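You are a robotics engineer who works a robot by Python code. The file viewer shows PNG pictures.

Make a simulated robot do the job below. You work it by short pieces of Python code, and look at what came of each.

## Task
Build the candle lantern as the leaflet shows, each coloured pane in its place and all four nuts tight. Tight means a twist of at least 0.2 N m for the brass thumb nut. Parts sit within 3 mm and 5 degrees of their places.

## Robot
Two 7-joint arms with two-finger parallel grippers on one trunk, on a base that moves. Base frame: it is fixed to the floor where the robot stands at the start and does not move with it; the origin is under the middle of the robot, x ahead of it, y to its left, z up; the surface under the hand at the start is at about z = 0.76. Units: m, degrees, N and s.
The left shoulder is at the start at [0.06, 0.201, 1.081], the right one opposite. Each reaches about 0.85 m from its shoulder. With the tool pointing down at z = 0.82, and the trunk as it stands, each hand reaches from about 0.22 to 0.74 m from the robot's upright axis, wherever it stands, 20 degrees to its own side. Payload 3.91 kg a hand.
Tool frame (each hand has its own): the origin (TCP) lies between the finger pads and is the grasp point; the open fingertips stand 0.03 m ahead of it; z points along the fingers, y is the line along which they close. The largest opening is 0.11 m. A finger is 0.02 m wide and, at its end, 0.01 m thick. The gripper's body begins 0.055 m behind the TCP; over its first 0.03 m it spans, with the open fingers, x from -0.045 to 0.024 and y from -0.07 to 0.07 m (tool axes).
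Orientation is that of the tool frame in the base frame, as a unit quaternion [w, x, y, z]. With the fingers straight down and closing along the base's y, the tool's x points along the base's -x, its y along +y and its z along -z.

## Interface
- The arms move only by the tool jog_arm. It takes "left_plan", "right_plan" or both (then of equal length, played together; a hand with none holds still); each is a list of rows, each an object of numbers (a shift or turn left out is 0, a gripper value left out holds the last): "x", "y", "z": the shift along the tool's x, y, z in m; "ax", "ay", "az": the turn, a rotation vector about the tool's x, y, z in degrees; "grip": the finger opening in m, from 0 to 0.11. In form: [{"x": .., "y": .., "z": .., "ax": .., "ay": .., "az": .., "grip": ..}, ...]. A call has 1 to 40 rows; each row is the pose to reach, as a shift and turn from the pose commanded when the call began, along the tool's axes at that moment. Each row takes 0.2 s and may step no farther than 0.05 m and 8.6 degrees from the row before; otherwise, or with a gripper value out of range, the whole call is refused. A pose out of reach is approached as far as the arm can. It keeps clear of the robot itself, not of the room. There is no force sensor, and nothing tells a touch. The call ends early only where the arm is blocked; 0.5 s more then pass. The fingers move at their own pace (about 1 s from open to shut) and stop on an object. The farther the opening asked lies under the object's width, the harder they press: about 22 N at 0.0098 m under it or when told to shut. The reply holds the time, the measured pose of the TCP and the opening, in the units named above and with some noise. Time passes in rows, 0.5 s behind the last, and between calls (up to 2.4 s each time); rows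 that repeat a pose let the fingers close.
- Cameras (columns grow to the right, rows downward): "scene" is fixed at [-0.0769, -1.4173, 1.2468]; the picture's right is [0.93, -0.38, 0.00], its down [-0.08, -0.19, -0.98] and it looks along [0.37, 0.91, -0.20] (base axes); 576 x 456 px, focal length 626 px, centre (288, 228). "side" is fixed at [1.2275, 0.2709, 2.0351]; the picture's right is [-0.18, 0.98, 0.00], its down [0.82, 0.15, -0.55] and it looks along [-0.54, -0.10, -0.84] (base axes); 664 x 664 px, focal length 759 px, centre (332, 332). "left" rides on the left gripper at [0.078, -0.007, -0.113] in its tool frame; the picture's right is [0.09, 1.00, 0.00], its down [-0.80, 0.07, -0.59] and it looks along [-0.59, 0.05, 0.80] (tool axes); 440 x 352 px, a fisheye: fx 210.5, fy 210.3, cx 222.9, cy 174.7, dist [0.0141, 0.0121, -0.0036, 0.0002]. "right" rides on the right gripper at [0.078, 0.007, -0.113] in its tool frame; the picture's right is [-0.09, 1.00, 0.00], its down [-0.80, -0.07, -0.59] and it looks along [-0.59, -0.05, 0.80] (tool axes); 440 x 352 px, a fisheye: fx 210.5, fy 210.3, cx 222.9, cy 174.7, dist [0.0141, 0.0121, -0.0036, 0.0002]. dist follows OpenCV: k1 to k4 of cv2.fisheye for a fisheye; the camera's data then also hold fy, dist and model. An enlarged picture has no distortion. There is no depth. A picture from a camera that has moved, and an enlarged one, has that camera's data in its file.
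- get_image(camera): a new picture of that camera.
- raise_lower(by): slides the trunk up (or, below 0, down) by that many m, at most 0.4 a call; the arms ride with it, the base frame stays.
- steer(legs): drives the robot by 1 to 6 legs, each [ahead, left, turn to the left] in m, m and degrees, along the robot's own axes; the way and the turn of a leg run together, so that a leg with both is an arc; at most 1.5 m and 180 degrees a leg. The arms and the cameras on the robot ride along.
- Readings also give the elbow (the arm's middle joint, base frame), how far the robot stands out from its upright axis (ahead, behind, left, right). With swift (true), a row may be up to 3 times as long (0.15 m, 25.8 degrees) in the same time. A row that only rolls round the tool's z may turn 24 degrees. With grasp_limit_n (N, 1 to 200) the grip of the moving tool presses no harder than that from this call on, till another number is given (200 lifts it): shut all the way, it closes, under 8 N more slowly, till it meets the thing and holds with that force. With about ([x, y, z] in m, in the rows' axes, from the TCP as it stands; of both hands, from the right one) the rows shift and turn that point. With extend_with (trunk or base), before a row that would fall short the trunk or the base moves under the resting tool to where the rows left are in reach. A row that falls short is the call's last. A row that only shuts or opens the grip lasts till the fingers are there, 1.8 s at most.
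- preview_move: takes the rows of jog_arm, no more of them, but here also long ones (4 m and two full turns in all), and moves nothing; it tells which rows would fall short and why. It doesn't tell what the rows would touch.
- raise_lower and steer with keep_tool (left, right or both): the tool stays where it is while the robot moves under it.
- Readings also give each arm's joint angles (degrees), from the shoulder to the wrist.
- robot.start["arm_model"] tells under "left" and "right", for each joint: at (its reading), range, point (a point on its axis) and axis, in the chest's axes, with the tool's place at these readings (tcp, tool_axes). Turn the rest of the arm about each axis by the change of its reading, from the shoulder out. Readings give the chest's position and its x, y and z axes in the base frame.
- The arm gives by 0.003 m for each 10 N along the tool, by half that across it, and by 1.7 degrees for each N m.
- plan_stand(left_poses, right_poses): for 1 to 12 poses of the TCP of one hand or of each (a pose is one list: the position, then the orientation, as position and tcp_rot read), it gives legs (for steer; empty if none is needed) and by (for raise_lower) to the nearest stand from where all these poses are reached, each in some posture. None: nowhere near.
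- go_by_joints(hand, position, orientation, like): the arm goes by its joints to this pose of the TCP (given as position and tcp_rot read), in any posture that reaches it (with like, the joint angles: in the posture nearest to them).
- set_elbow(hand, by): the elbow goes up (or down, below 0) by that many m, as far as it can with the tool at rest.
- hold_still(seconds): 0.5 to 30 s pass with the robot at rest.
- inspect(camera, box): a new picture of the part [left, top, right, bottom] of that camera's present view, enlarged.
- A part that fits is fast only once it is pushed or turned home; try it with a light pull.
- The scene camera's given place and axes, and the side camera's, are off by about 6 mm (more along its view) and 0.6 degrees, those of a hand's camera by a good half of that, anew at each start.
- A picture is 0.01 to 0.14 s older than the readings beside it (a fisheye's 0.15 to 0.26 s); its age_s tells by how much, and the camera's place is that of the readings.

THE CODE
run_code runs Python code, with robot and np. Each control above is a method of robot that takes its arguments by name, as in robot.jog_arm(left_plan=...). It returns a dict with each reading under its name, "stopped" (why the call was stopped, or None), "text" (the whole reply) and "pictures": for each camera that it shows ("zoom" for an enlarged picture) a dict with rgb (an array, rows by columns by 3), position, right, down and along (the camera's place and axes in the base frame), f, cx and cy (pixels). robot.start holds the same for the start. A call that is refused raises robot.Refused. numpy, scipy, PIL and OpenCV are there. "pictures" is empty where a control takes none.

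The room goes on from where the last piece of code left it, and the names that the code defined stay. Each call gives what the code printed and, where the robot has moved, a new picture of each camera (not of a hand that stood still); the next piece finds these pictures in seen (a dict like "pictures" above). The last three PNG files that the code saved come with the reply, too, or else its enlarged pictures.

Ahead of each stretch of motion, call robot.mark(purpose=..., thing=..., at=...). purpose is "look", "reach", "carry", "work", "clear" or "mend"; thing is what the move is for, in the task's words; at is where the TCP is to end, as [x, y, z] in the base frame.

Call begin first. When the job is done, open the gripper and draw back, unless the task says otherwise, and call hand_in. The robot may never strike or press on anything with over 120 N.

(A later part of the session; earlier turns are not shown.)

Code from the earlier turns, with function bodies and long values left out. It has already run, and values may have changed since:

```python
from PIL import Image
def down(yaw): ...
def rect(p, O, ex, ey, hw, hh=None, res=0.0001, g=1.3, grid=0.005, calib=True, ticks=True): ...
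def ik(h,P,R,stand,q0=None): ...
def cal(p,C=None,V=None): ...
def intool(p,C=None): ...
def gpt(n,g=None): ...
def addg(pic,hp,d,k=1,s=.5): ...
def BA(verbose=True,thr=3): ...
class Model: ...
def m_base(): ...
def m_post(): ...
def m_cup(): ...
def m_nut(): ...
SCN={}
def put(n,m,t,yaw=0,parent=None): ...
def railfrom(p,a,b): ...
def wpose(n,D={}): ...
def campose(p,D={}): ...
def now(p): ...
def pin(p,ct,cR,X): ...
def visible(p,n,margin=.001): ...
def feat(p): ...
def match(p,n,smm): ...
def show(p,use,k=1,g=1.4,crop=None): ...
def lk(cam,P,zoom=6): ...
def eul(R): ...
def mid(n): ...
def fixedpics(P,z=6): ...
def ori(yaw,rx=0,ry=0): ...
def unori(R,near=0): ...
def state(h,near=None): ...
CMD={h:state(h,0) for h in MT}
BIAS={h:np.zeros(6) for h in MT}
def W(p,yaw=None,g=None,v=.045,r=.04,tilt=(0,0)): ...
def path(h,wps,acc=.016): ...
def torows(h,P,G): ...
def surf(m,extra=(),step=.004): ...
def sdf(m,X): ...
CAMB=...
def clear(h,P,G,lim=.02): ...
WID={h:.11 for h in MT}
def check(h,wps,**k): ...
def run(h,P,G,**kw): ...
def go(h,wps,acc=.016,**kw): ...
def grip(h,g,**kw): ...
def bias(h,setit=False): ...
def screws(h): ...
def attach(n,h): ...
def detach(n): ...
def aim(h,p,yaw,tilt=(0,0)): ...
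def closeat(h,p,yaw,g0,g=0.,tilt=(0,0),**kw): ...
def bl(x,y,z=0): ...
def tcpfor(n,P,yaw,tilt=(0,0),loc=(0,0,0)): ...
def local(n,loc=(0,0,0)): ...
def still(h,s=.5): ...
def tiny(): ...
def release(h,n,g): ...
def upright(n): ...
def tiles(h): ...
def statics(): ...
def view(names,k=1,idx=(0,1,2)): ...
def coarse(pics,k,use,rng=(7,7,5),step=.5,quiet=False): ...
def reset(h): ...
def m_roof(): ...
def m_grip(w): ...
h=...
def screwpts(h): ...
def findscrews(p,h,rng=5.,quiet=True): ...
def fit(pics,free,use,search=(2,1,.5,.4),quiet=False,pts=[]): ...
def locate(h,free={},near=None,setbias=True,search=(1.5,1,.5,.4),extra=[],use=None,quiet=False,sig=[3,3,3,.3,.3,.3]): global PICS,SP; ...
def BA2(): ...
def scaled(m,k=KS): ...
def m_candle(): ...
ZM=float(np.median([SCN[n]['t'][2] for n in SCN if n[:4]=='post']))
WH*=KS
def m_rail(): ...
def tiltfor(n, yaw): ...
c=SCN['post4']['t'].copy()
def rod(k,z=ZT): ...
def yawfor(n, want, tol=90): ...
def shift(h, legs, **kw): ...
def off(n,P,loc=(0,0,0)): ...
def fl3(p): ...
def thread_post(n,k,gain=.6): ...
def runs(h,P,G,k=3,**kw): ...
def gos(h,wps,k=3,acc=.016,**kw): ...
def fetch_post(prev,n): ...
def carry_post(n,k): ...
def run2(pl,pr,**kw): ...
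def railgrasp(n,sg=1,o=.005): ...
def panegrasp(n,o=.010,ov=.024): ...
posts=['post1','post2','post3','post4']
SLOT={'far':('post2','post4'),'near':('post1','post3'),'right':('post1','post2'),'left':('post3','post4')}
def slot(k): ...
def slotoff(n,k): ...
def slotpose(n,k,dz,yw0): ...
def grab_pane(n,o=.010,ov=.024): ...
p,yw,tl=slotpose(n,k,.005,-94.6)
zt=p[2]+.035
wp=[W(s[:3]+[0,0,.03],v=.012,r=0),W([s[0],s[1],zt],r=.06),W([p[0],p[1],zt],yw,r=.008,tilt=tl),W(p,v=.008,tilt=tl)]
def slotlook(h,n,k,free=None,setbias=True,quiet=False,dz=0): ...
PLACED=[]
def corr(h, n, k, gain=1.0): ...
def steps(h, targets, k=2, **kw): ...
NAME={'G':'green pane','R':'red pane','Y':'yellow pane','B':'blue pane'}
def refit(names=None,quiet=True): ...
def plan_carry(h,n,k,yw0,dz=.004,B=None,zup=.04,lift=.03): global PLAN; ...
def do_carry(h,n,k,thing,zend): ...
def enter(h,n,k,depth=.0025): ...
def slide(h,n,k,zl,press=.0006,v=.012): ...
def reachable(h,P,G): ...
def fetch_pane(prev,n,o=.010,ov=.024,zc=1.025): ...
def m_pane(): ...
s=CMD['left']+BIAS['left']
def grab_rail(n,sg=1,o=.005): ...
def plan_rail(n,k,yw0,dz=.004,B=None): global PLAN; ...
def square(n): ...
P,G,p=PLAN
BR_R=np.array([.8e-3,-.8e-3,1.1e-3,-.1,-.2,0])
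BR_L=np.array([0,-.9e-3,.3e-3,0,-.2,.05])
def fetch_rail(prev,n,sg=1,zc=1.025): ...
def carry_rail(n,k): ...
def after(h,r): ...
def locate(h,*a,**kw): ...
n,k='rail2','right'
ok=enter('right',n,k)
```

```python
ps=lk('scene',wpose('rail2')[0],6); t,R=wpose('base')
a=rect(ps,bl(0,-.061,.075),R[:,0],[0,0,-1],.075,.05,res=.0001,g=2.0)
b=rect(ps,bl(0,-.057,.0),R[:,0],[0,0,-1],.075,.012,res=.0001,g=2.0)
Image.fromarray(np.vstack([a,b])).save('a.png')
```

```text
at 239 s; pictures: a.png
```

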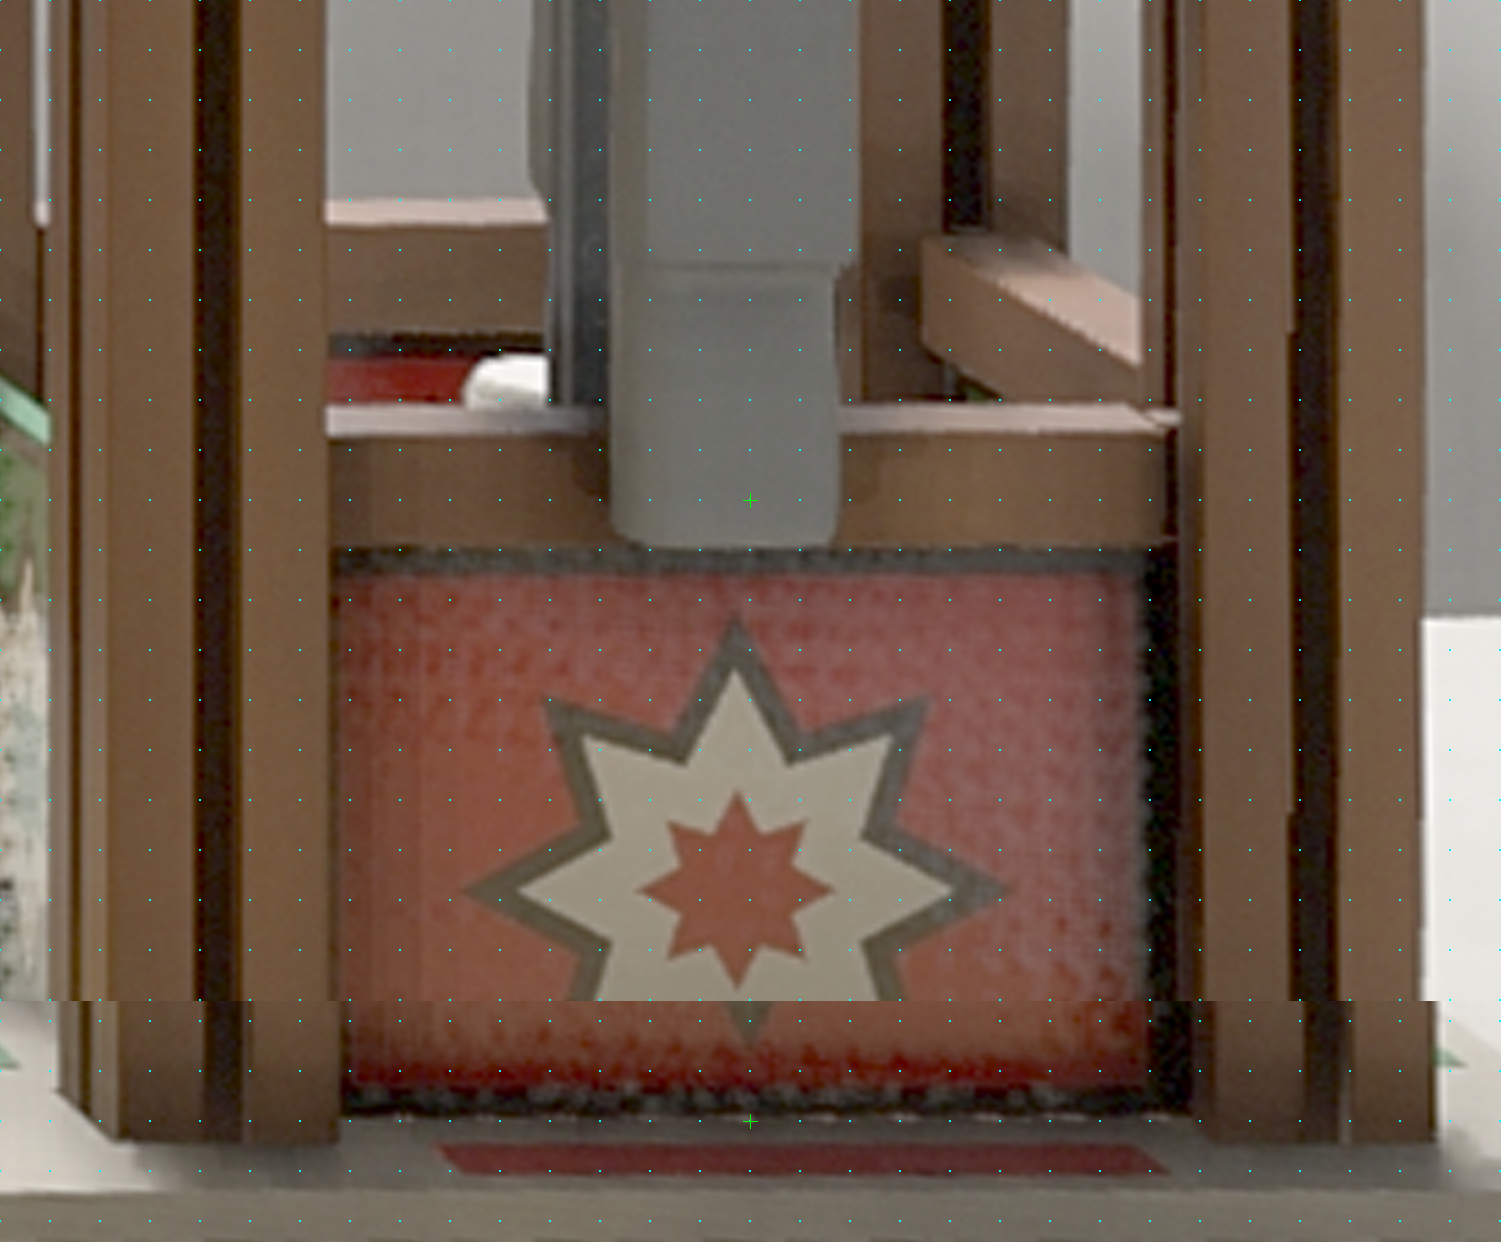

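```python
def railgrasp(n,sg=1,o=.009):
    t,R=wpose(n); yw=eul(R)[2]+90*sg; return t+ori(yw)[:,0]*.009+[0,0,ZM-t[2]+.0325],yw
h='right'; s=state(h); robot.mark(purpose='clear',thing='rail',at=fl3([s[0],s[1],1.025]))
release(h,'rail2',.028); PLACED.append('rail2'); upright('rail2'); SCN['rail2']['t'][2]=bl(0,0,.07)[2]; s=CMD[h]+BR_R; BIAS[h]=BR_R.copy(); n,k='rail1','near'
p,yw=railgrasp(n)
wp=[W([s[0],s[1],.965],s[3],v=.03,r=0,tilt=tuple(s[4:])),W([s[0],s[1],1.025],r=.025),W([p[0],p[1],1.02],yw-45,r=.06),W(p+[0,0,.04],yw,r=0),W(p+[0,0,.0005],v=.008)]
P,G=path(h,wp); c=clear(h,P,G,.025); print(len(P),c); assert ':-' not in c and reachable(h,P,G)
robot.mark(purpose='reach',thing='rail',at=fl3(p))
runs(h,P,G,k=2); locate(h,quiet=True); refit(); grab_rail(n); square(n)
p,yw,tl=slotpose(n,k,.004,85.4); BIAS[h]=BR_L.copy(); s=CMD[h]+BR_L; zt=p[2]+.04
wp=[W(s[:3]+[0,0,.05],s[3],v=.03,r=0,tilt=tuple(s[4:])),W([s[0]-.03,s[1]+.01,zt],r=.06),W([p[0],p[1],zt],yw,r=.008,tilt=tl),W(p,v=.008,tilt=tl)]
P,G=path(h,wp); print(len(P),clear(h,P,G,.02),reachable(h,P,G)); PLAN=(P,G,p); Image.fromarray(show(PICS[4],[n],1)).save('a.png')
```

```text
t 239.6 right aim [ 0.6219  0.3835  0.8929 -3.9112  0.01    0.1468] read-aim [ 2.5  1.2 -0.5 -0.3 -0.2 -0. ] w 0.0281 q [-15.3, 57.6, -3.0, 83.9, -24.1, 46.1, 45.4] trunk 0.031
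24 hand-base:10.9@0 hand-post1:18.0@0 hand-post2:6.5@0 hand-R2:12.5@0 hand-candle:23.4@0 hand-rail2:7.6@0 hand-rail1:8.1@22 hand-mat:3.0@23
t 244.9 right aim [  0.7036   0.2362   0.8023 102.36     0.       0.    ] read-aim [ 0.5  0.4 -2.3 -0.1  0.2  0. ] w 0.0281 q [15.2, 67.7, 13.2, 69.8, -44.4, 48.5, -71.3] trunk 0.031
 coarse right [1.5 1.5 0. ] score 7.8 next 7.6
  true [  0.7036   0.2354   0.8006 102.3788   0.0713   0.0166] true-cmd [ 0.75 -1.65 -0.57 -0.08 -0.13  0.02]
  post1 [-54.9 -55.2 152.9]; post2 [ 55.2 -54.7 152.9]; post3 [-54.7  54.8 152.8]; post4 [ 55.   55.3 152.8]; G2 [55.2  0.  -0.1]; R2 [  0.4 -54.4   0.5]; R1 [ 1.3 55.4  0.8]; G1 [-54.4  -0.8   0.2]; rail3 [55.4 -0.6 69.7]; rail4 [ 0.7 55.5 69.8]; rail2 [  0.  -54.4  70. ]
offset [0.8189 0.2293 1.1721]
t 245.9 right aim [  0.7036   0.2362   0.8018 102.36     0.       0.    ] read-aim [-0.1  0.2  0.3 -0.1 -0.   0.2] w 0.0111 q [14.9, 67.6, 13.2, 69.8, -44.3, 48.8, -71.2] trunk 0.031
 coarse right [ 0.5  0.5 -2. ] score 4.5 next 4.3
  true [  0.7034   0.2361   0.8025 102.2768  -0.0184   0.0841] true-cmd [ 0.56 -1.73  0.09 -0.16 -0.15  0.1 ]
in hand [-0.0093  0.0001  0.0332] [179.85  -0.03 -89.92] 0.0111
17 hand-mat:6.0@0 rail1-mat:2.7@0 rail1-base:5.0@16 rail1-post1:4.0@16 rail1-post3:4.1@16 True
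at 246 s; pictures: scene, right, side, a.png
```

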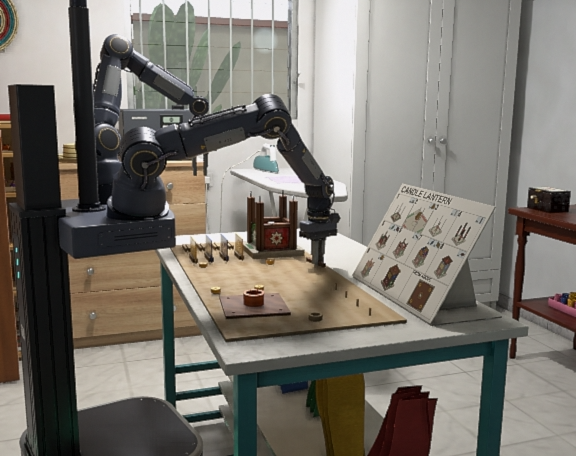

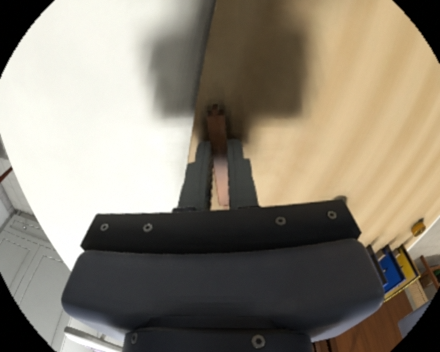

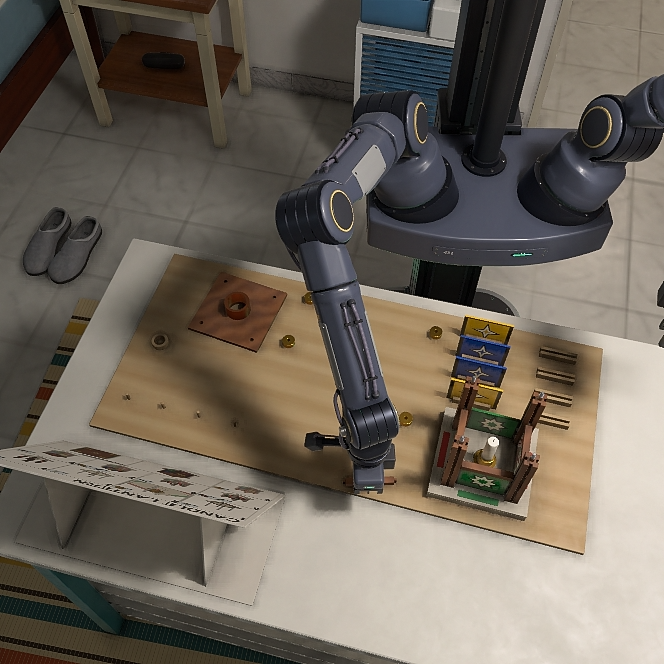

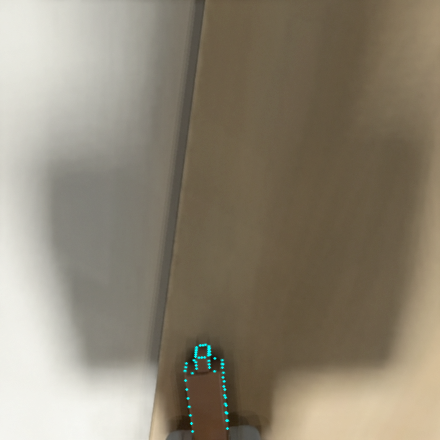

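```python
P,G,p=PLAN; robot.mark(purpose='carry',thing='rail',at=fl3([p[0],p[1],.895])); runs('right',P,G)
slotlook('right',n,k,free=[1.,.15,1.,.2,.4,.3]); print(SCN[n]['t'])
ok=enter('right',n,k); print(ok); view([n]+list(SLOT[k]),idx=(6,1,2))
```

```text
t 250.0 right aim [ 0.5756  0.4325  0.9824 85.2126  0.1462 -0.0122] read-aim [ 0.6  0.2  0.3  0.2  0.3 -0.1] w 0.0111 q [-12.4, 49.2, 17.9, 88.0, -37.1, 59.1, -26.9] trunk 0.031
 coarse right [ 0.  -1.  -0.5] score 73.7 next 59.9
 fit right [-0.44 -0.41  0.51  0.06 -0.17  0.16] sd [0.04 0.05 0.06 0.02 0.02 0.02]
 fit rail1 [-0.14  0.12 -0.48 -0.12 -0.02  0.12] sd [0.07 0.04 0.12 0.17 0.15 0.05]
 fit post1 [-0.01 -0.05  0.01 -0.01 -0.01  0.2 ] sd [0.06 0.05 0.06 0.02 0.02 0.1 ]
 fit post3 [-0.03 -0.01  0.04  0.    0.01 -0.01] sd [0.06 0.06 0.07 0.02 0.02 0.14]
   right/base:429,0.14 right/rail1:138,0.11 right/post3:26,0.04 right/R1:69,0.38 right/rail4:53,0.24 side/rail1:96,0.12 side/post1:198,0.05 side/post3:161,0.05 scene/rail1:46,0.41 scene/post1:141,0.12 scene/post3:121,0.14 right/post2:257,0.26 right/post4:139,0.45 right/R2:48,0.16 right/G2:52,0.47 right/rail2:173,0.25 right/rail3:128,0.24 right/post1:281,0.07
   screws px sc(0.1,0.4) sc(-0.1,0.3) sc(-0.2,0.2) sc(-0.1,0.5)
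  true [ 0.5755  0.432   0.9829 85.4671  0.33   -0.1883] true-cmd [-0.12 -1.42  0.86  0.25 -0.02 -0.13]
  rail1 in near: across 0.03 -0.26 along -0.25 z 4.87 5.23 lean -0.04
[-0.0095  0.0002  0.0327]
  rail1 in near: across 0.03 -0.26 along -0.25 z 4.87 5.23 lean -0.04
t 251.5 right aim [ 0.5755  0.4321  0.9756 85.3791  0.33   -0.1883] read-aim [-0.   0.2 -1.8 -0.5 -0.1  0.1] w 0.0111 q [-12.4, 50.2, 17.4, 88.0, -37.4, 58.3, -26.3] trunk 0.031
 coarse right [ 0.   0.5 -0.5] score 70.9 next 54.4
  true [ 0.5762  0.4324  0.9747 84.998   0.2325 -0.0641] true-cmd [ 0.54 -1.13 -0.03 -0.13 -0.11 -0.  ]
  rail1 in near: across 0.28 0.61 along 0.16 z -3.61 -3.26 lean 0.09
True
at 252 s; pictures: scene, right, side, a.png
```

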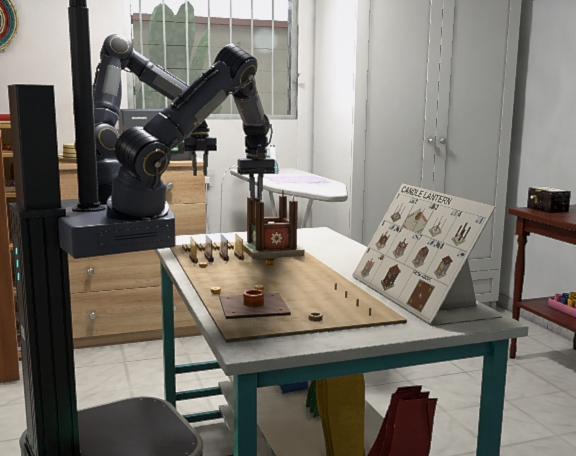

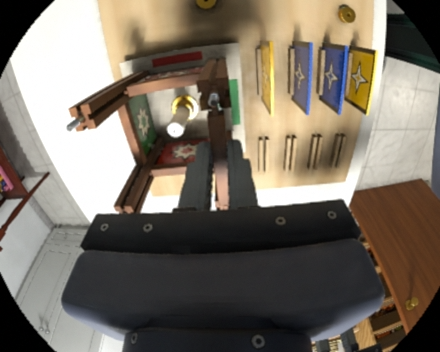

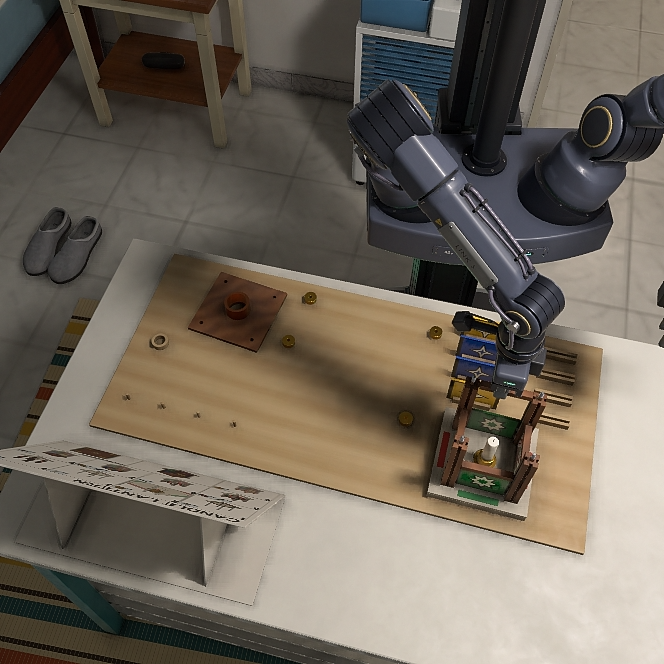

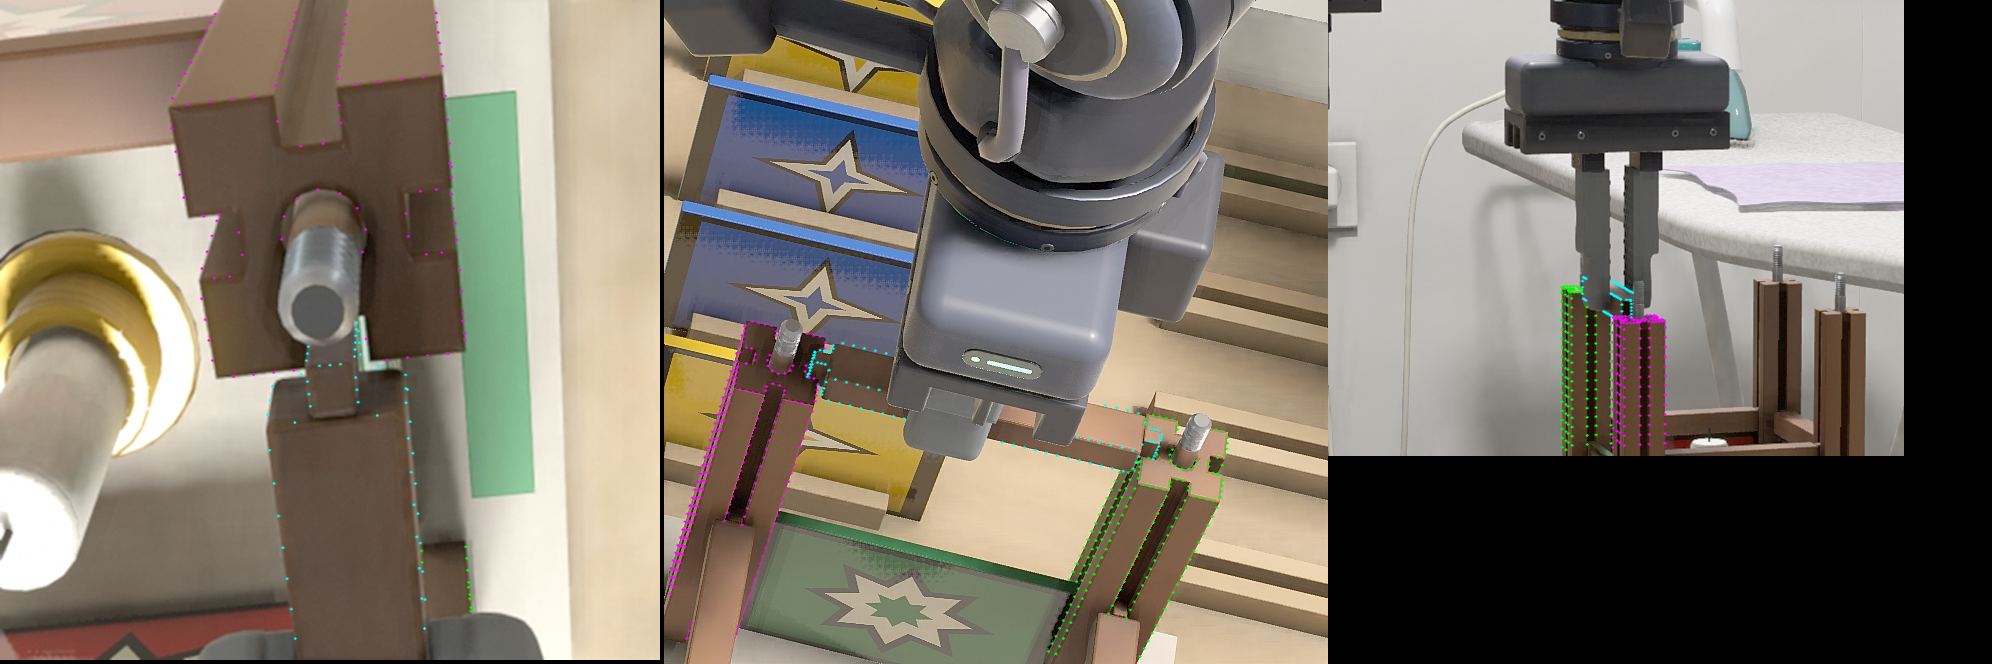

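```python
def slide(h,n,k,zl,press=.0006,v=.012):
    s,z=corr(h,n,k,.6); s=s+BIAS[h]; dz=bl(0,0,zl)[2]-press-wpose(n)[0][2]; tl=tiltfor(n,s[3])
    sh=tcpfor(n,[0,0,0],s[3],tl)-tcpfor(n,[0,0,0],s[3],tuple(s[4:])); s[:3]+=sh
    P,G=path(h,[W(s[:3]+[0,0,dz+.007],s[3],v=v,r=0,tilt=tl),W(s[:3]+[0,0,dz],v=.0035,tilt=tl)]); print(len(P),clear(h,P,G,.007))
    runs(h,P,G,k=1); sv={q:dict(SCN[q]) for q in posts}
    slotlook(h,n,k,free=[.3,.05,.6,.05,.5,.1],quiet=True,setbias=False,dz=zl-.13); print('  ',n,local(n)); SCN.update(sv)
    return abs(local(n)[0][2]-zl*1000)<1.5
square(n); print(slide('right',n,k,WH+.0003))
stand=(.092,.3717,9.5,.035)
for q in ['Y2','B2','B1','Y1']:
    t=wpose(q)[0]+[0,0,.0756]
    print(q,'R',np.round(ik('right',t,down(85.4),stand,[-12,49,18,88,-37,59,-27])[0]),'L',np.round(ik('left',t,down(-94.6),stand,[-4,47,5,120,-60,25,-30])[0]))
    P=[np.r_[CMD['right'][:2],1.03,CMD['right'][3:]],np.r_[t[:2],1.03,85.4,0,0],np.r_[t,85.4,0,0]]
    print(robot.preview_move(right_plan=torows('right',P,[.024]*3))['text'])
tiny()
```

```text
9 rail1-base:4.8@6 rail1-post1:0.3@6 rail1-post3:-0.3@8 rail1-G1:0.3@8 hand-G1:4.3@8
t 253.8 right aim [ 0.5754  0.4322  0.8955 85.4584  0.0196 -0.0016] read-aim [ 0.3  1.7 -0.3 -0.6  0.1  0.2] w 0.0111 q [-11.9, 58.6, 13.3, 88.8, -41.5, 48.9, -23.7] trunk 0.031
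 coarse right [ 0.5 -0.5  0. ] score 49.3 next 32.9
  true [ 0.5761  0.4319  0.8955 85.1606 -0.062   0.0192] true-cmd [ 0.65 -1.69  0.81 -0.04 -0.1  -0.11]
  rail1 in near: across 0.32 0.56 along -0.48 z -82.10 -82.78 lean 0.02
   rail1 (array([-54.32,  -0.65,  70.5 ]), array([-0.42,  0.01, -0.24]))
True
Y2 R [ -6.  60.  18. 104. -60.  41.  -5.] L [-25.  64.   5.  96. -39.  37. -41.]
every row is in reach
B2 R [-10.  59.  18. 112. -65.  38.   6.] L [-27.  61.   5. 106. -45.  31. -32.]
every row is in reach
B1 R [-15.  59.  18. 118. -71.  36.  19.] L [-29.  59.   5. 116. -53.  27. -19.]
every row is in reach
Y1 R [-21.  60.  18. 124. -77.  34.  33.] L [-32.  58.   5. 124. -65.  23.  -3.]
every row is in reach
at 254 s; pictures: scene, right, side, a.png
```

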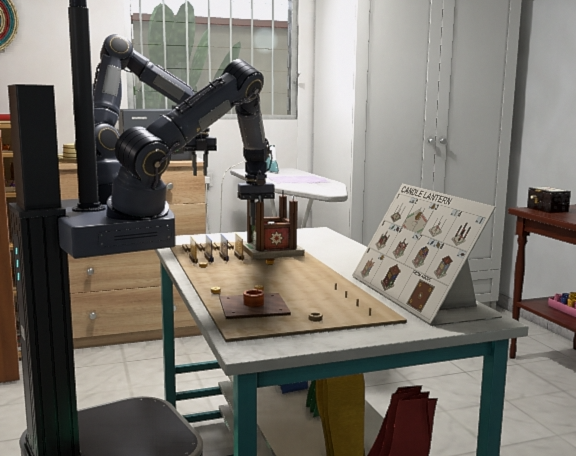

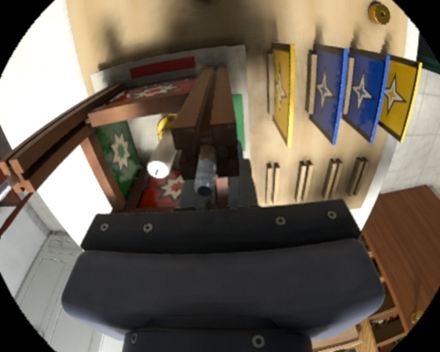

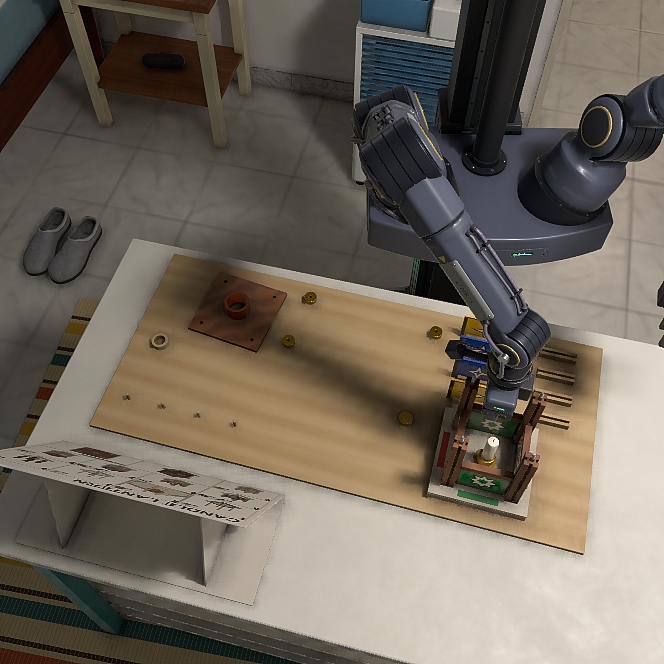

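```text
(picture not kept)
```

```python
NAME['r']='rail'; BR_N=np.array([.3e-3,-1.2e-3,.5e-3,-.05,-.1,0]); BR_L=np.array([.2e-3,-1.1e-3,.2e-3,0,-.15,.05])
def panegrasp(n,o=0.,ov=.024):
    t,R=wpose(n); yw=eul(R)[2]+90; return t+ori(yw)[:,0]*o+[0,0,WH-ov+.03],yw
def grab_pane(n,o=0.,ov=.024,h='right'):
    p,yw=panegrasp(n,o,ov); e=ori(yw).T@(state(h)[:3]-p); print('offset',e*1000); assert np.abs(e).max()<.004
    if abs(e[1])>.0005: closeat(h,p+ori(yw)[:,0]*e[0]+ori(yw)[:,2]*e[2],yw,.014)
    else: grip(h,0.)
    locate(h,{n:[.5,.5,.2,.5,.5,.5]},quiet=True); attach(n,h); print('in hand',SCN[n]['t'],eul(SCN[n]['R']),WID[h]); square(n)
def fetch_upper(prev,n,o=0.,ov=.024,zc=1.025,h='right'):
    s=state(h); robot.mark(purpose='clear',thing=NAME[prev[0]],at=fl3([s[0],s[1],zc]))
    release(h,prev,.028 if prev[0]=='r' else .024); PLACED.append(prev); upright(prev); s=CMD[h]+BR_N; BIAS[h]=BR_N.copy()
    p,yw=panegrasp(n,o,ov)
    wp=[W([s[0],s[1],max(.965,s[2]+.03)],s[3],v=.03,r=0,tilt=tuple(s[4:])),W([s[0],s[1],zc],r=.025,g=.024),W([p[0],p[1],zc],yw,r=.03),W(p+[0,0,.035],r=0,v=.035),W(p,v=.012)]
    P,G=path(h,wp); c=clear(h,P,G,.02); print(len(P),c); assert ':-' not in c and reachable(h,P,G)
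    robot.mark(purpose='reach',thing=NAME[n[0]],at=fl3(p))
    runs(h,P,G,k=2); locate(h,quiet=True); refit(); grab_pane(n,o,ov)
fetch_upper('rail1','B2'); n,k='B2','far'; plan_carry('right',n,k,85.4,B=BR_L); print(reachable('right',*PLAN[:2])); Image.fromarray(show(PICS[4],[n],1)).save('a.png')
```

```text
t 254.6 right aim [ 0.5754  0.4322  0.8955 85.4584  0.0196 -0.0016] read-aim [ 0.7  1.8 -0.8 -0.6 -0.   0.2] w 0.0282 q [-11.9, 58.7, 13.2, 88.6, -41.5, 49.0, -23.8] trunk 0.031
15 hand-base:16.7@0 hand-post1:13.1@0 hand-post3:10.6@0 hand-G1:12.9@0 hand-rail1:7.8@0 hand-B2:10.0@14 hand-B1:18.0@14 hand-Y2:18.0@14
t 258.1 right aim [ 0.4625  0.4111  0.8452 85.27    0.      0.    ] read-aim [-0.9 -0.2 -0.6  0.3  0.1 -0.2] w 0.0241 q [-20.4, 57.9, 5.2, 111.6, -52.2, 29.1, -2.4] trunk 0.031
 coarse right [-0.5 -1.   0. ] score 59.3 next 32.8
  true [ 0.462   0.4106  0.8457 85.4963 -0.0324 -0.0417] true-cmd [-0.19 -1.7   0.96  0.18 -0.13 -0.04]
  post1 [-54.8 -55.  152.9]; post2 [ 55.2 -54.7 152.9]; post3 [-54.8  54.7 152.8]; post4 [ 55.   55.3 152.8]; G2 [55.2  0.  -0.1]; R2 [  0.4 -54.4   0.5]; R1 [ 1.3 55.4  0.8]; G1 [-54.3  -0.7   0.4]; rail3 [55.4 -0.6 69.7]; rail4 [ 0.7 55.5 69.7]; rail2 [  0.  -54.4  70. ]; rail1 [-54.4  -0.4  69.9]
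offset [ 0.539   0.4502 -0.4556]
t 259.1 right aim [ 0.462   0.4106  0.8457 85.4963 -0.0324 -0.0417] read-aim [-0.2  0.2 -1.2  0.  -0.1 -0.2] w 0.0029 q [-20.4, 57.9, 5.2, 111.5, -52.2, 29.2, -2.4] trunk 0.031
 coarse right [ 0.  0. -1.] score 58.3 next 43.1
  true [ 0.4622  0.4104  0.8455 85.4943 -0.1867 -0.0407] true-cmd [-0.   -1.86  0.78  0.17 -0.29 -0.04]
in hand [-0.0013  0.      0.0759] [-179.57   -0.03  -90.13] 0.0029
19 B2-mat:1.9@0 B2-stB2:0.3@0 B2-base:5.0@18 B2-post2:4.0@18 B2-post4:4.1@18
True
at 259 s; pictures: scene, right, side, a.png
```

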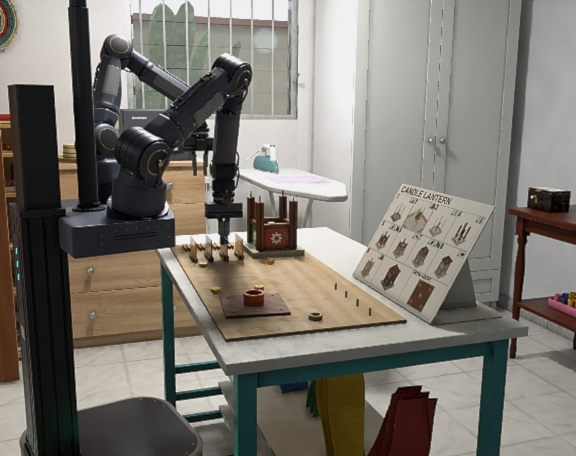

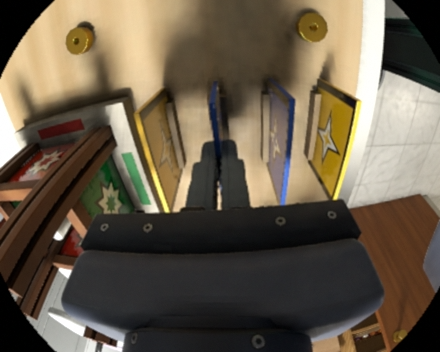

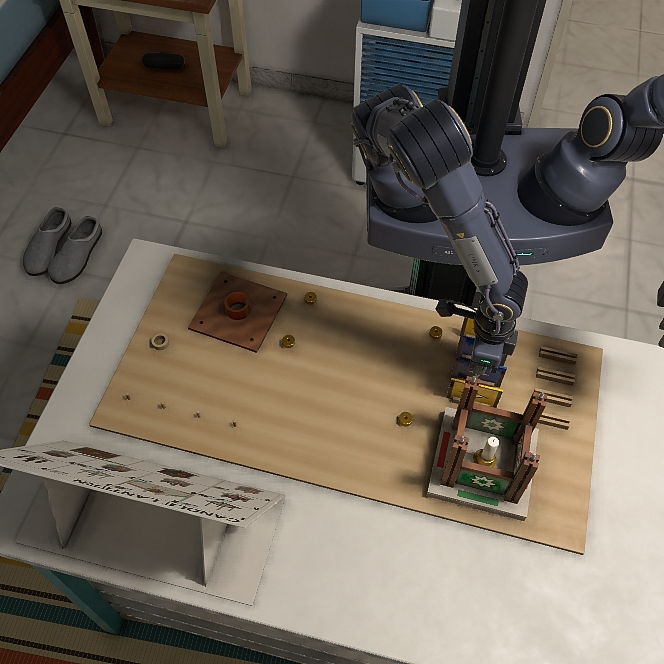

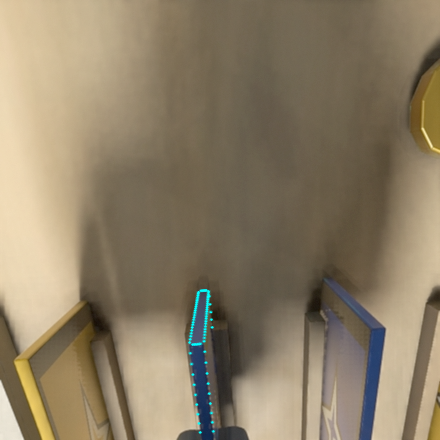

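```python
def carry_upper(n,k):
    P,G,p=PLAN; robot.mark(purpose='carry',thing=NAME[n[0]],at=fl3([p[0],p[1],.95])); runs('right',P,G)
    slotlook('right',n,k,free=[.7,.15,.5,.15,.4,.25],quiet=True)
carry_upper(n,k); ok=enter('right',n,k); print(ok); view([n]+list(SLOT[k]),idx=(6,1,2))
```

```text
t 263.6 right aim [ 0.686   0.4328  1.0251 85.9061 -0.4304  0.0308] read-aim [ 0.5  0.2  0.7  0.1  0.1 -0. ] w 0.0029 q [-11.8, 59.1, 17.4, 56.6, -34.7, 76.9, -42.8] trunk 0.031
 coarse right [-0.5 -2.   0. ] score 103.6 next 88.7
  true [ 0.6864  0.4323  1.0257 86.0337 -0.581   0.026 ] true-cmd [ 0.62 -1.67  0.85  0.13 -0.3   0.05]
  B2 in far: across 0.47 0.39 along -1.11 z 5.22 4.72 lean 0.03
  B2 in far: across 0.47 0.39 along -1.11 z 5.22 4.72 lean 0.03
t 264.7 right aim [ 0.6862  0.433   1.0222 86.0002 -0.581   0.026 ] read-aim [ 1.6  1.3 -0.4  0.   0.1 -0. ] w 0.0029 q [-11.9, 59.3, 17.4, 56.7, -34.8, 76.6, -42.7] trunk 0.031
 coarse right [ 0. -1.  0.] score 110.5 next 90.7
  true [ 0.6865  0.4333  1.0229 86.0173 -0.5967  0.0132] true-cmd [ 0.92 -1.42  1.55  0.14 -0.32  0.03]
  B2 in far: across 0.58 0.38 along -0.10 z 2.42 1.91 lean 0.01
t 266.2 right aim [ 0.6862  0.4333  1.0185 85.9562 -0.5967  0.0132] read-aim [-0.2  1.1 -2.9  0.1  0.3 -0. ] w 0.0029 q [-11.6, 59.5, 17.2, 57.4, -34.9, 75.7, -42.5] trunk 0.031
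 coarse right [ 0.5 -0.5  0. ] score 102.7 next 86.0
  true [ 0.6858  0.4328  1.0171 86.0115 -0.5759 -0.0211] true-cmd [ 0.51 -1.96  0.09  0.2  -0.3  -0.  ]
  B2 in far: across 0.11 -0.21 along -0.58 z -3.48 -3.92 lean -0.03
True
at 266 s; pictures: scene, right, side, a.png
```

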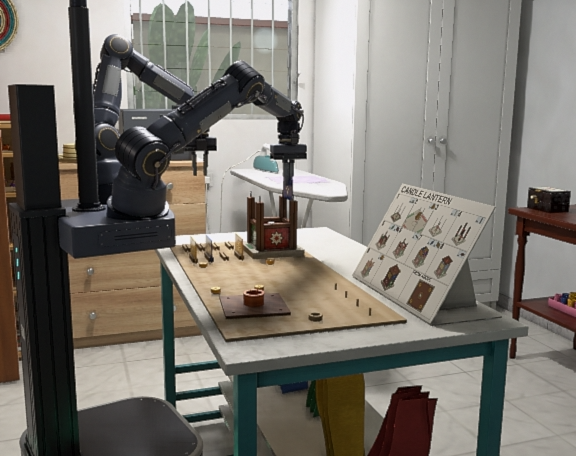

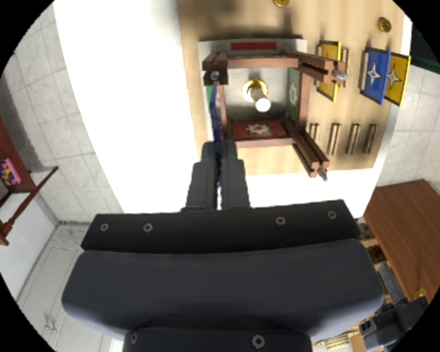

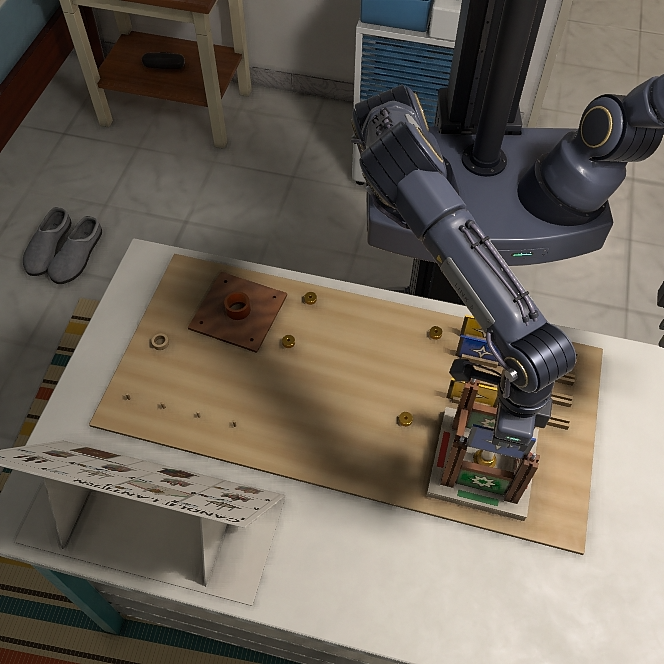

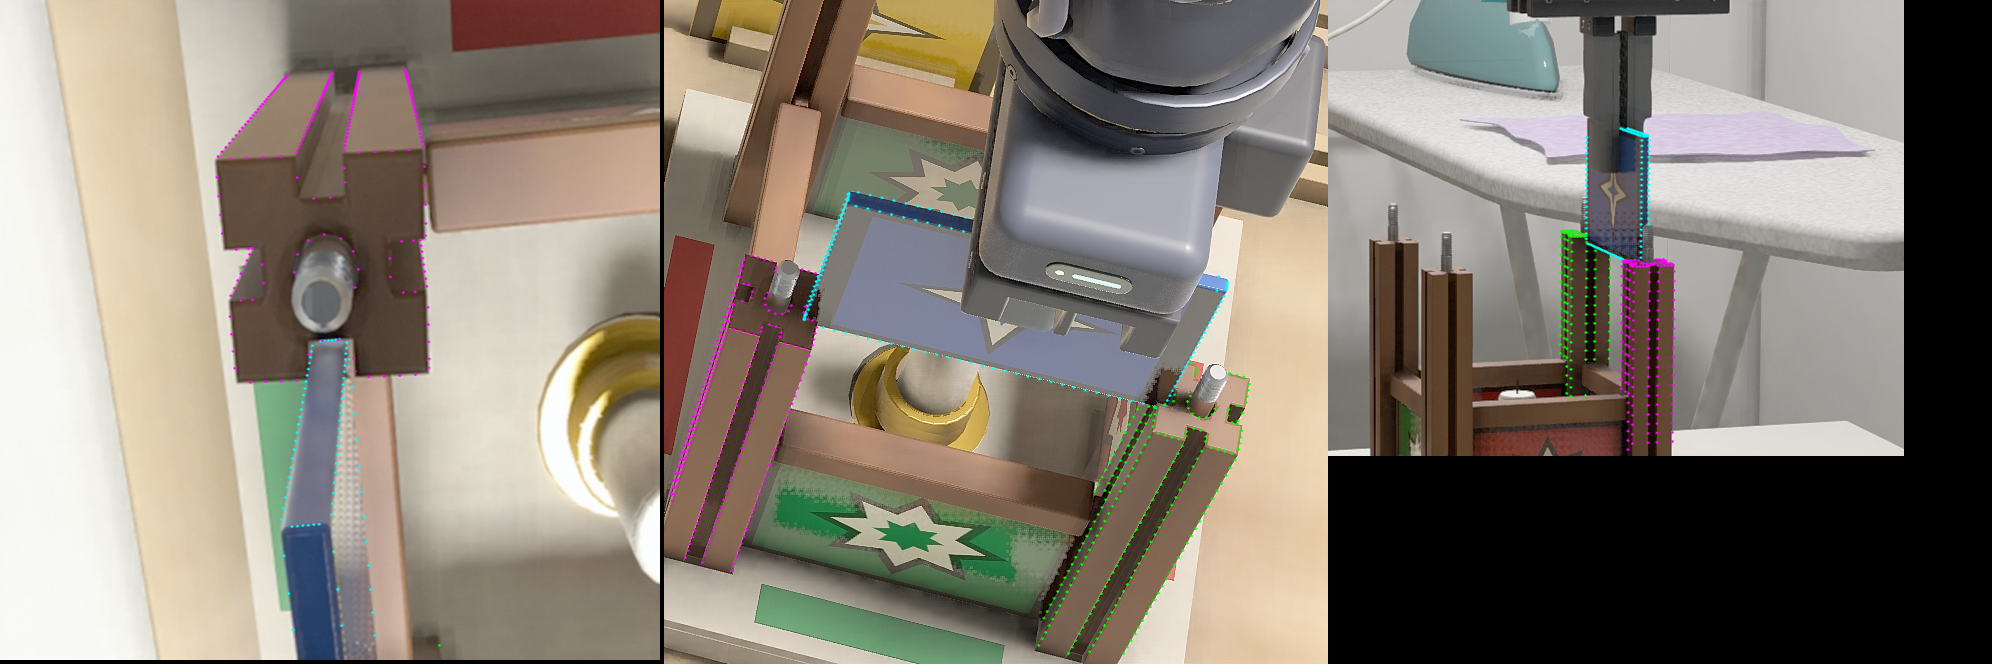

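```python
ZU=.082; square(n); assert slide('right',n,k,ZU)
BR_N=np.array([0,-1.6e-3,.7e-3,.05,-.15,0]); BR_L=np.array([.3e-3,-1.2e-3,.3e-3,0,-.15,.1])
p_,yw_=panegrasp('Y2',-.027); X=surf(m_grip(.024),CAMB,.002)
for dz in (0,.03,.06,.09):
    Y=X@ori(yw_).T+p_+[0,0,dz]; print(dz,{q:round(1000*sdf(SCN[q]['m'],(Y-wpose(q)[0])@wpose(q)[1]).min(),1) for q in ('post1','post3','rail1','base')})
tiny()
```

```text
8 B2-base:4.9@5 B2-post2:0.1@0 B2-post4:0.3@7 B2-rail3:1.1@7
t 268.2 right aim [ 0.6863  0.4333  0.9508 85.7931 -0.3035  0.0223] read-aim [-1.3  1.7 -1.5 -0.3  0.3 -0. ] w 0.0029 q [-9.1, 64.4, 17.1, 60.7, -37.8, 67.7, -40.0] trunk 0.031
 coarse right [ 1.  -0.5  0. ] score 66.1 next 54.8
  true [ 0.6855  0.4329  0.9505 85.4825 -0.2005 -0.1419] true-cmd [ 0.16 -1.84  1.32 -0.17 -0.21 -0.13]
  B2 in far: across -0.03 -0.08 along -0.17 z -70.67 -70.40 lean -0.16
   B2 (array([54.86,  0.13, 82.34]), array([ 0.16, -0.16,  0.13]))
0 {'post1': np.float64(5.8), 'post3': np.float64(31.6), 'rail1': np.float64(25.1), 'base': np.float64(14.5)}
0.03 {'post1': np.float64(7.6), 'post3': np.float64(32.1), 'rail1': np.float64(29.4), 'base': np.float64(14.5)}
0.06 {'post1': np.float64(16.0), 'post3': np.float64(36.5), 'rail1': np.float64(35.6), 'base': np.float64(17.2)}
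0.09 {'post1': np.float64(30.9), 'post3': np.float64(51.1), 'rail1': np.float64(47.9), 'base': np.float64(30.0)}
at 268 s; pictures: scene, right, side, a.png
```

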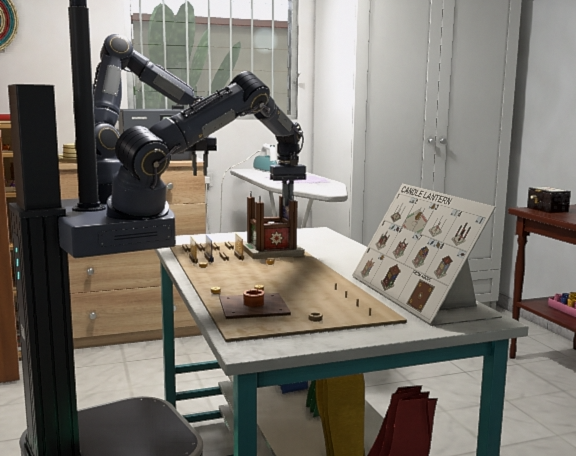

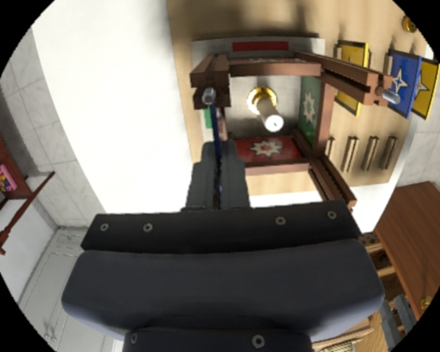

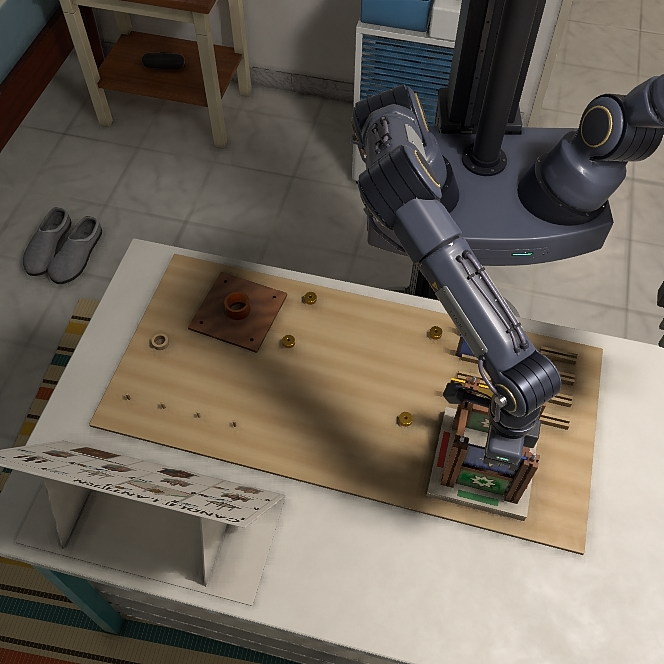

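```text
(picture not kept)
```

```python
fetch_upper('B2','Y2',o=-.028,ov=.022); n,k='Y2','left'; plan_carry('right',n,k,-4.6,B=BR_L); print(reachable('right',*PLAN[:2])); Image.fromarray(show(PICS[4],[n],1)).save('a.png')
```

```text
t 268.9 right aim [ 0.6863  0.4333  0.9508 85.7931 -0.3035  0.0223] read-aim [-0.6  0.8 -1.9 -0.3  0.2  0.1] w 0.0239 q [-9.1, 64.6, 17.0, 60.5, -37.8, 67.8, -40.1] trunk 0.031
15 hand-B2:9.7@0 hand-base:15.5@11 hand-post1:6.8@14 hand-Y2:10.0@14
t 272.4 right aim [ 0.5127  0.4352  0.8472 85.28    0.      0.    ] read-aim [-0.4  0.9 -2.1  0.3 -0.1  0.1] w 0.0239 q [-16.8, 61.6, 8.8, 99.5, -47.6, 37.1, -11.4] trunk 0.031
 coarse right [0.5 1.5 0. ] score 47.3 next 40.8
  true [ 0.5127  0.4362  0.846  85.4572 -0.3592  0.0544] true-cmd [ 0.05 -0.64 -0.49  0.23 -0.51  0.05]
  post1 [-54.8 -55.  152.9]; post2 [ 55.  -54.4 152.9]; post3 [-54.8  54.7 152.7]; post4 [ 55.   55.2 152.9]; G2 [55.2  0.  -0.1]; R2 [  0.4 -54.4   0.5]; R1 [ 1.3 55.5  0.8]; G1 [-54.3  -0.6   0.5]; rail3 [55.  -0.4 69.9]; rail4 [ 0.5 55.5 69.8]; rail2 [  0.  -54.4  70. ]; rail1 [-54.4  -0.3  69.8]; B2 [54.8  0.5 82.4]
offset [-0.9594  0.0328  1.194 ]
t 273.4 right aim [ 0.5127  0.4362  0.846  85.4572 -0.3592  0.0544] read-aim [-0.2  0.1 -0.8 -0.2  0.4 -0.2] w 0.0031 q [-16.8, 61.6, 8.8, 99.5, -47.5, 36.9, -11.2] trunk 0.031
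 coarse right [ 0.  -0.5  0. ] score 49.2 next 37.9
  true [ 0.5128  0.4356  0.8458 85.1675 -0.2063 -0.0239] true-cmd [ 0.11 -1.2  -0.72 -0.06 -0.36 -0.02]
in hand [0.0279 0.0001 0.0764] [-179.76   -0.05  -90.  ] 0.0031
25 hand-post1:7.2@0 Y2-mat:3.3@0 Y2-stY2:0.4@0 Y2-base:5.2@24 Y2-post4:4.0@24 Y2-post3:4.1@24 Y2-B2:9.7@24
True
at 273 s; pictures: scene, right, side, a.png
```

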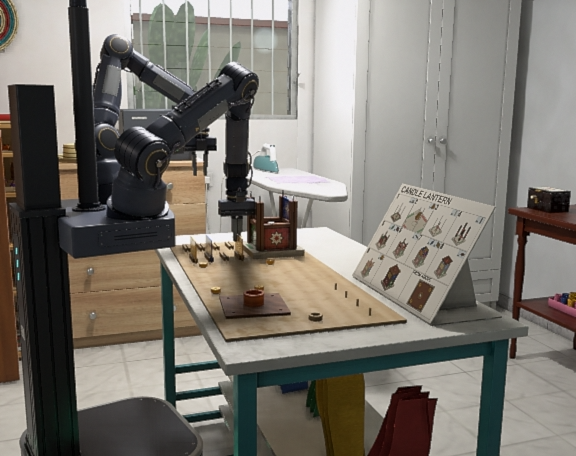

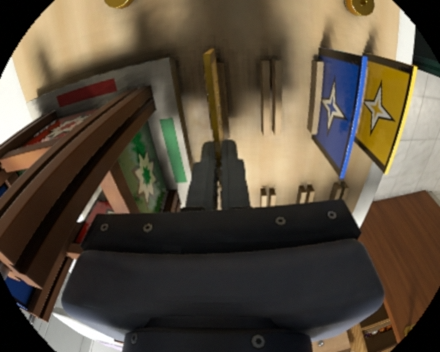

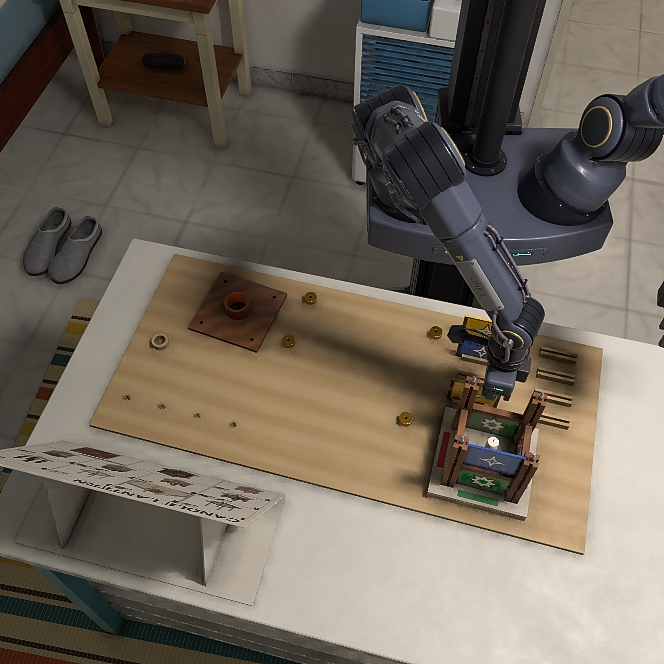

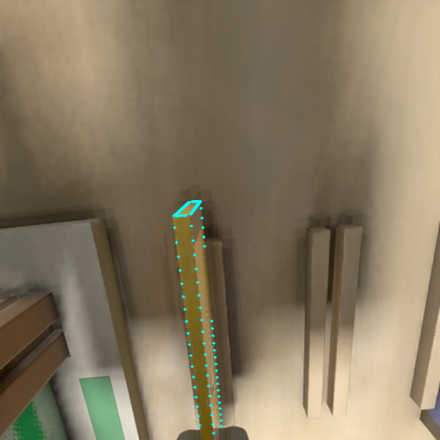

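```python
carry_upper(n,k); ok=enter('right',n,k); print(ok); view([n]+list(SLOT[k]),idx=(6,1,2))
```

```text
t 279.1 right aim [ 0.6636  0.4905  1.0255 -4.2695  0.0182  0.2436] read-aim [ 0.1  0.3  0.6  0.3 -0.  -0. ] w 0.0031 q [-24.9, 61.5, 1.0, 53.4, -19.4, 74.9, 45.8] trunk 0.031
  true [ 0.6633  0.4909  1.0255 -4.0934 -0.0021  0.3837] true-cmd [ 0.01 -0.84  0.29  0.18 -0.17  0.24]
  Y2 in left: across -0.13 -0.28 along -0.74 z 4.53 4.24 lean 0.02
  Y2 in left: across -0.13 -0.28 along -0.74 z 4.53 4.24 lean 0.02
t 280.2 right aim [ 0.6638  0.4907  1.0225 -4.1516 -0.0021  0.3837] read-aim [ 2.6  0.4 -0.9  0.1  0.  -0.2] w 0.0031 q [-24.7, 61.7, 0.9, 53.5, -19.4, 74.5, 45.8] trunk 0.031
 coarse right [-0.5  0.   0. ] score 126.4 next 105.2
  true [ 0.6639  0.4903  1.0226 -4.0972  0.0144  0.3758] true-cmd [ 0.13 -1.2   0.4   0.23 -0.15  0.23]
  Y2 in left: across 0.32 0.22 along -0.12 z 1.61 1.32 lean 0.03
t 281.7 right aim [ 0.664   0.4904  1.0187 -4.1289  0.0144  0.3758] read-aim [ 1.1  0.6  0.3  0.1  0.1 -0.2] w 0.0031 q [-24.7, 62.0, 0.9, 53.6, -19.4, 74.1, 45.8] trunk 0.031
 coarse right [-0.5  0.   0. ] score 122.4 next 102.2
  true [ 0.6644  0.4907  1.019  -4.1125  0.0267  0.3682] true-cmd [ 0.49 -0.92  0.7   0.25 -0.14  0.22]
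  Y2 in left: across -0.14 -0.21 along 0.25 z -1.90 -2.21 lean 0.04
True
at 282 s; pictures: scene, right, side, a.png
```

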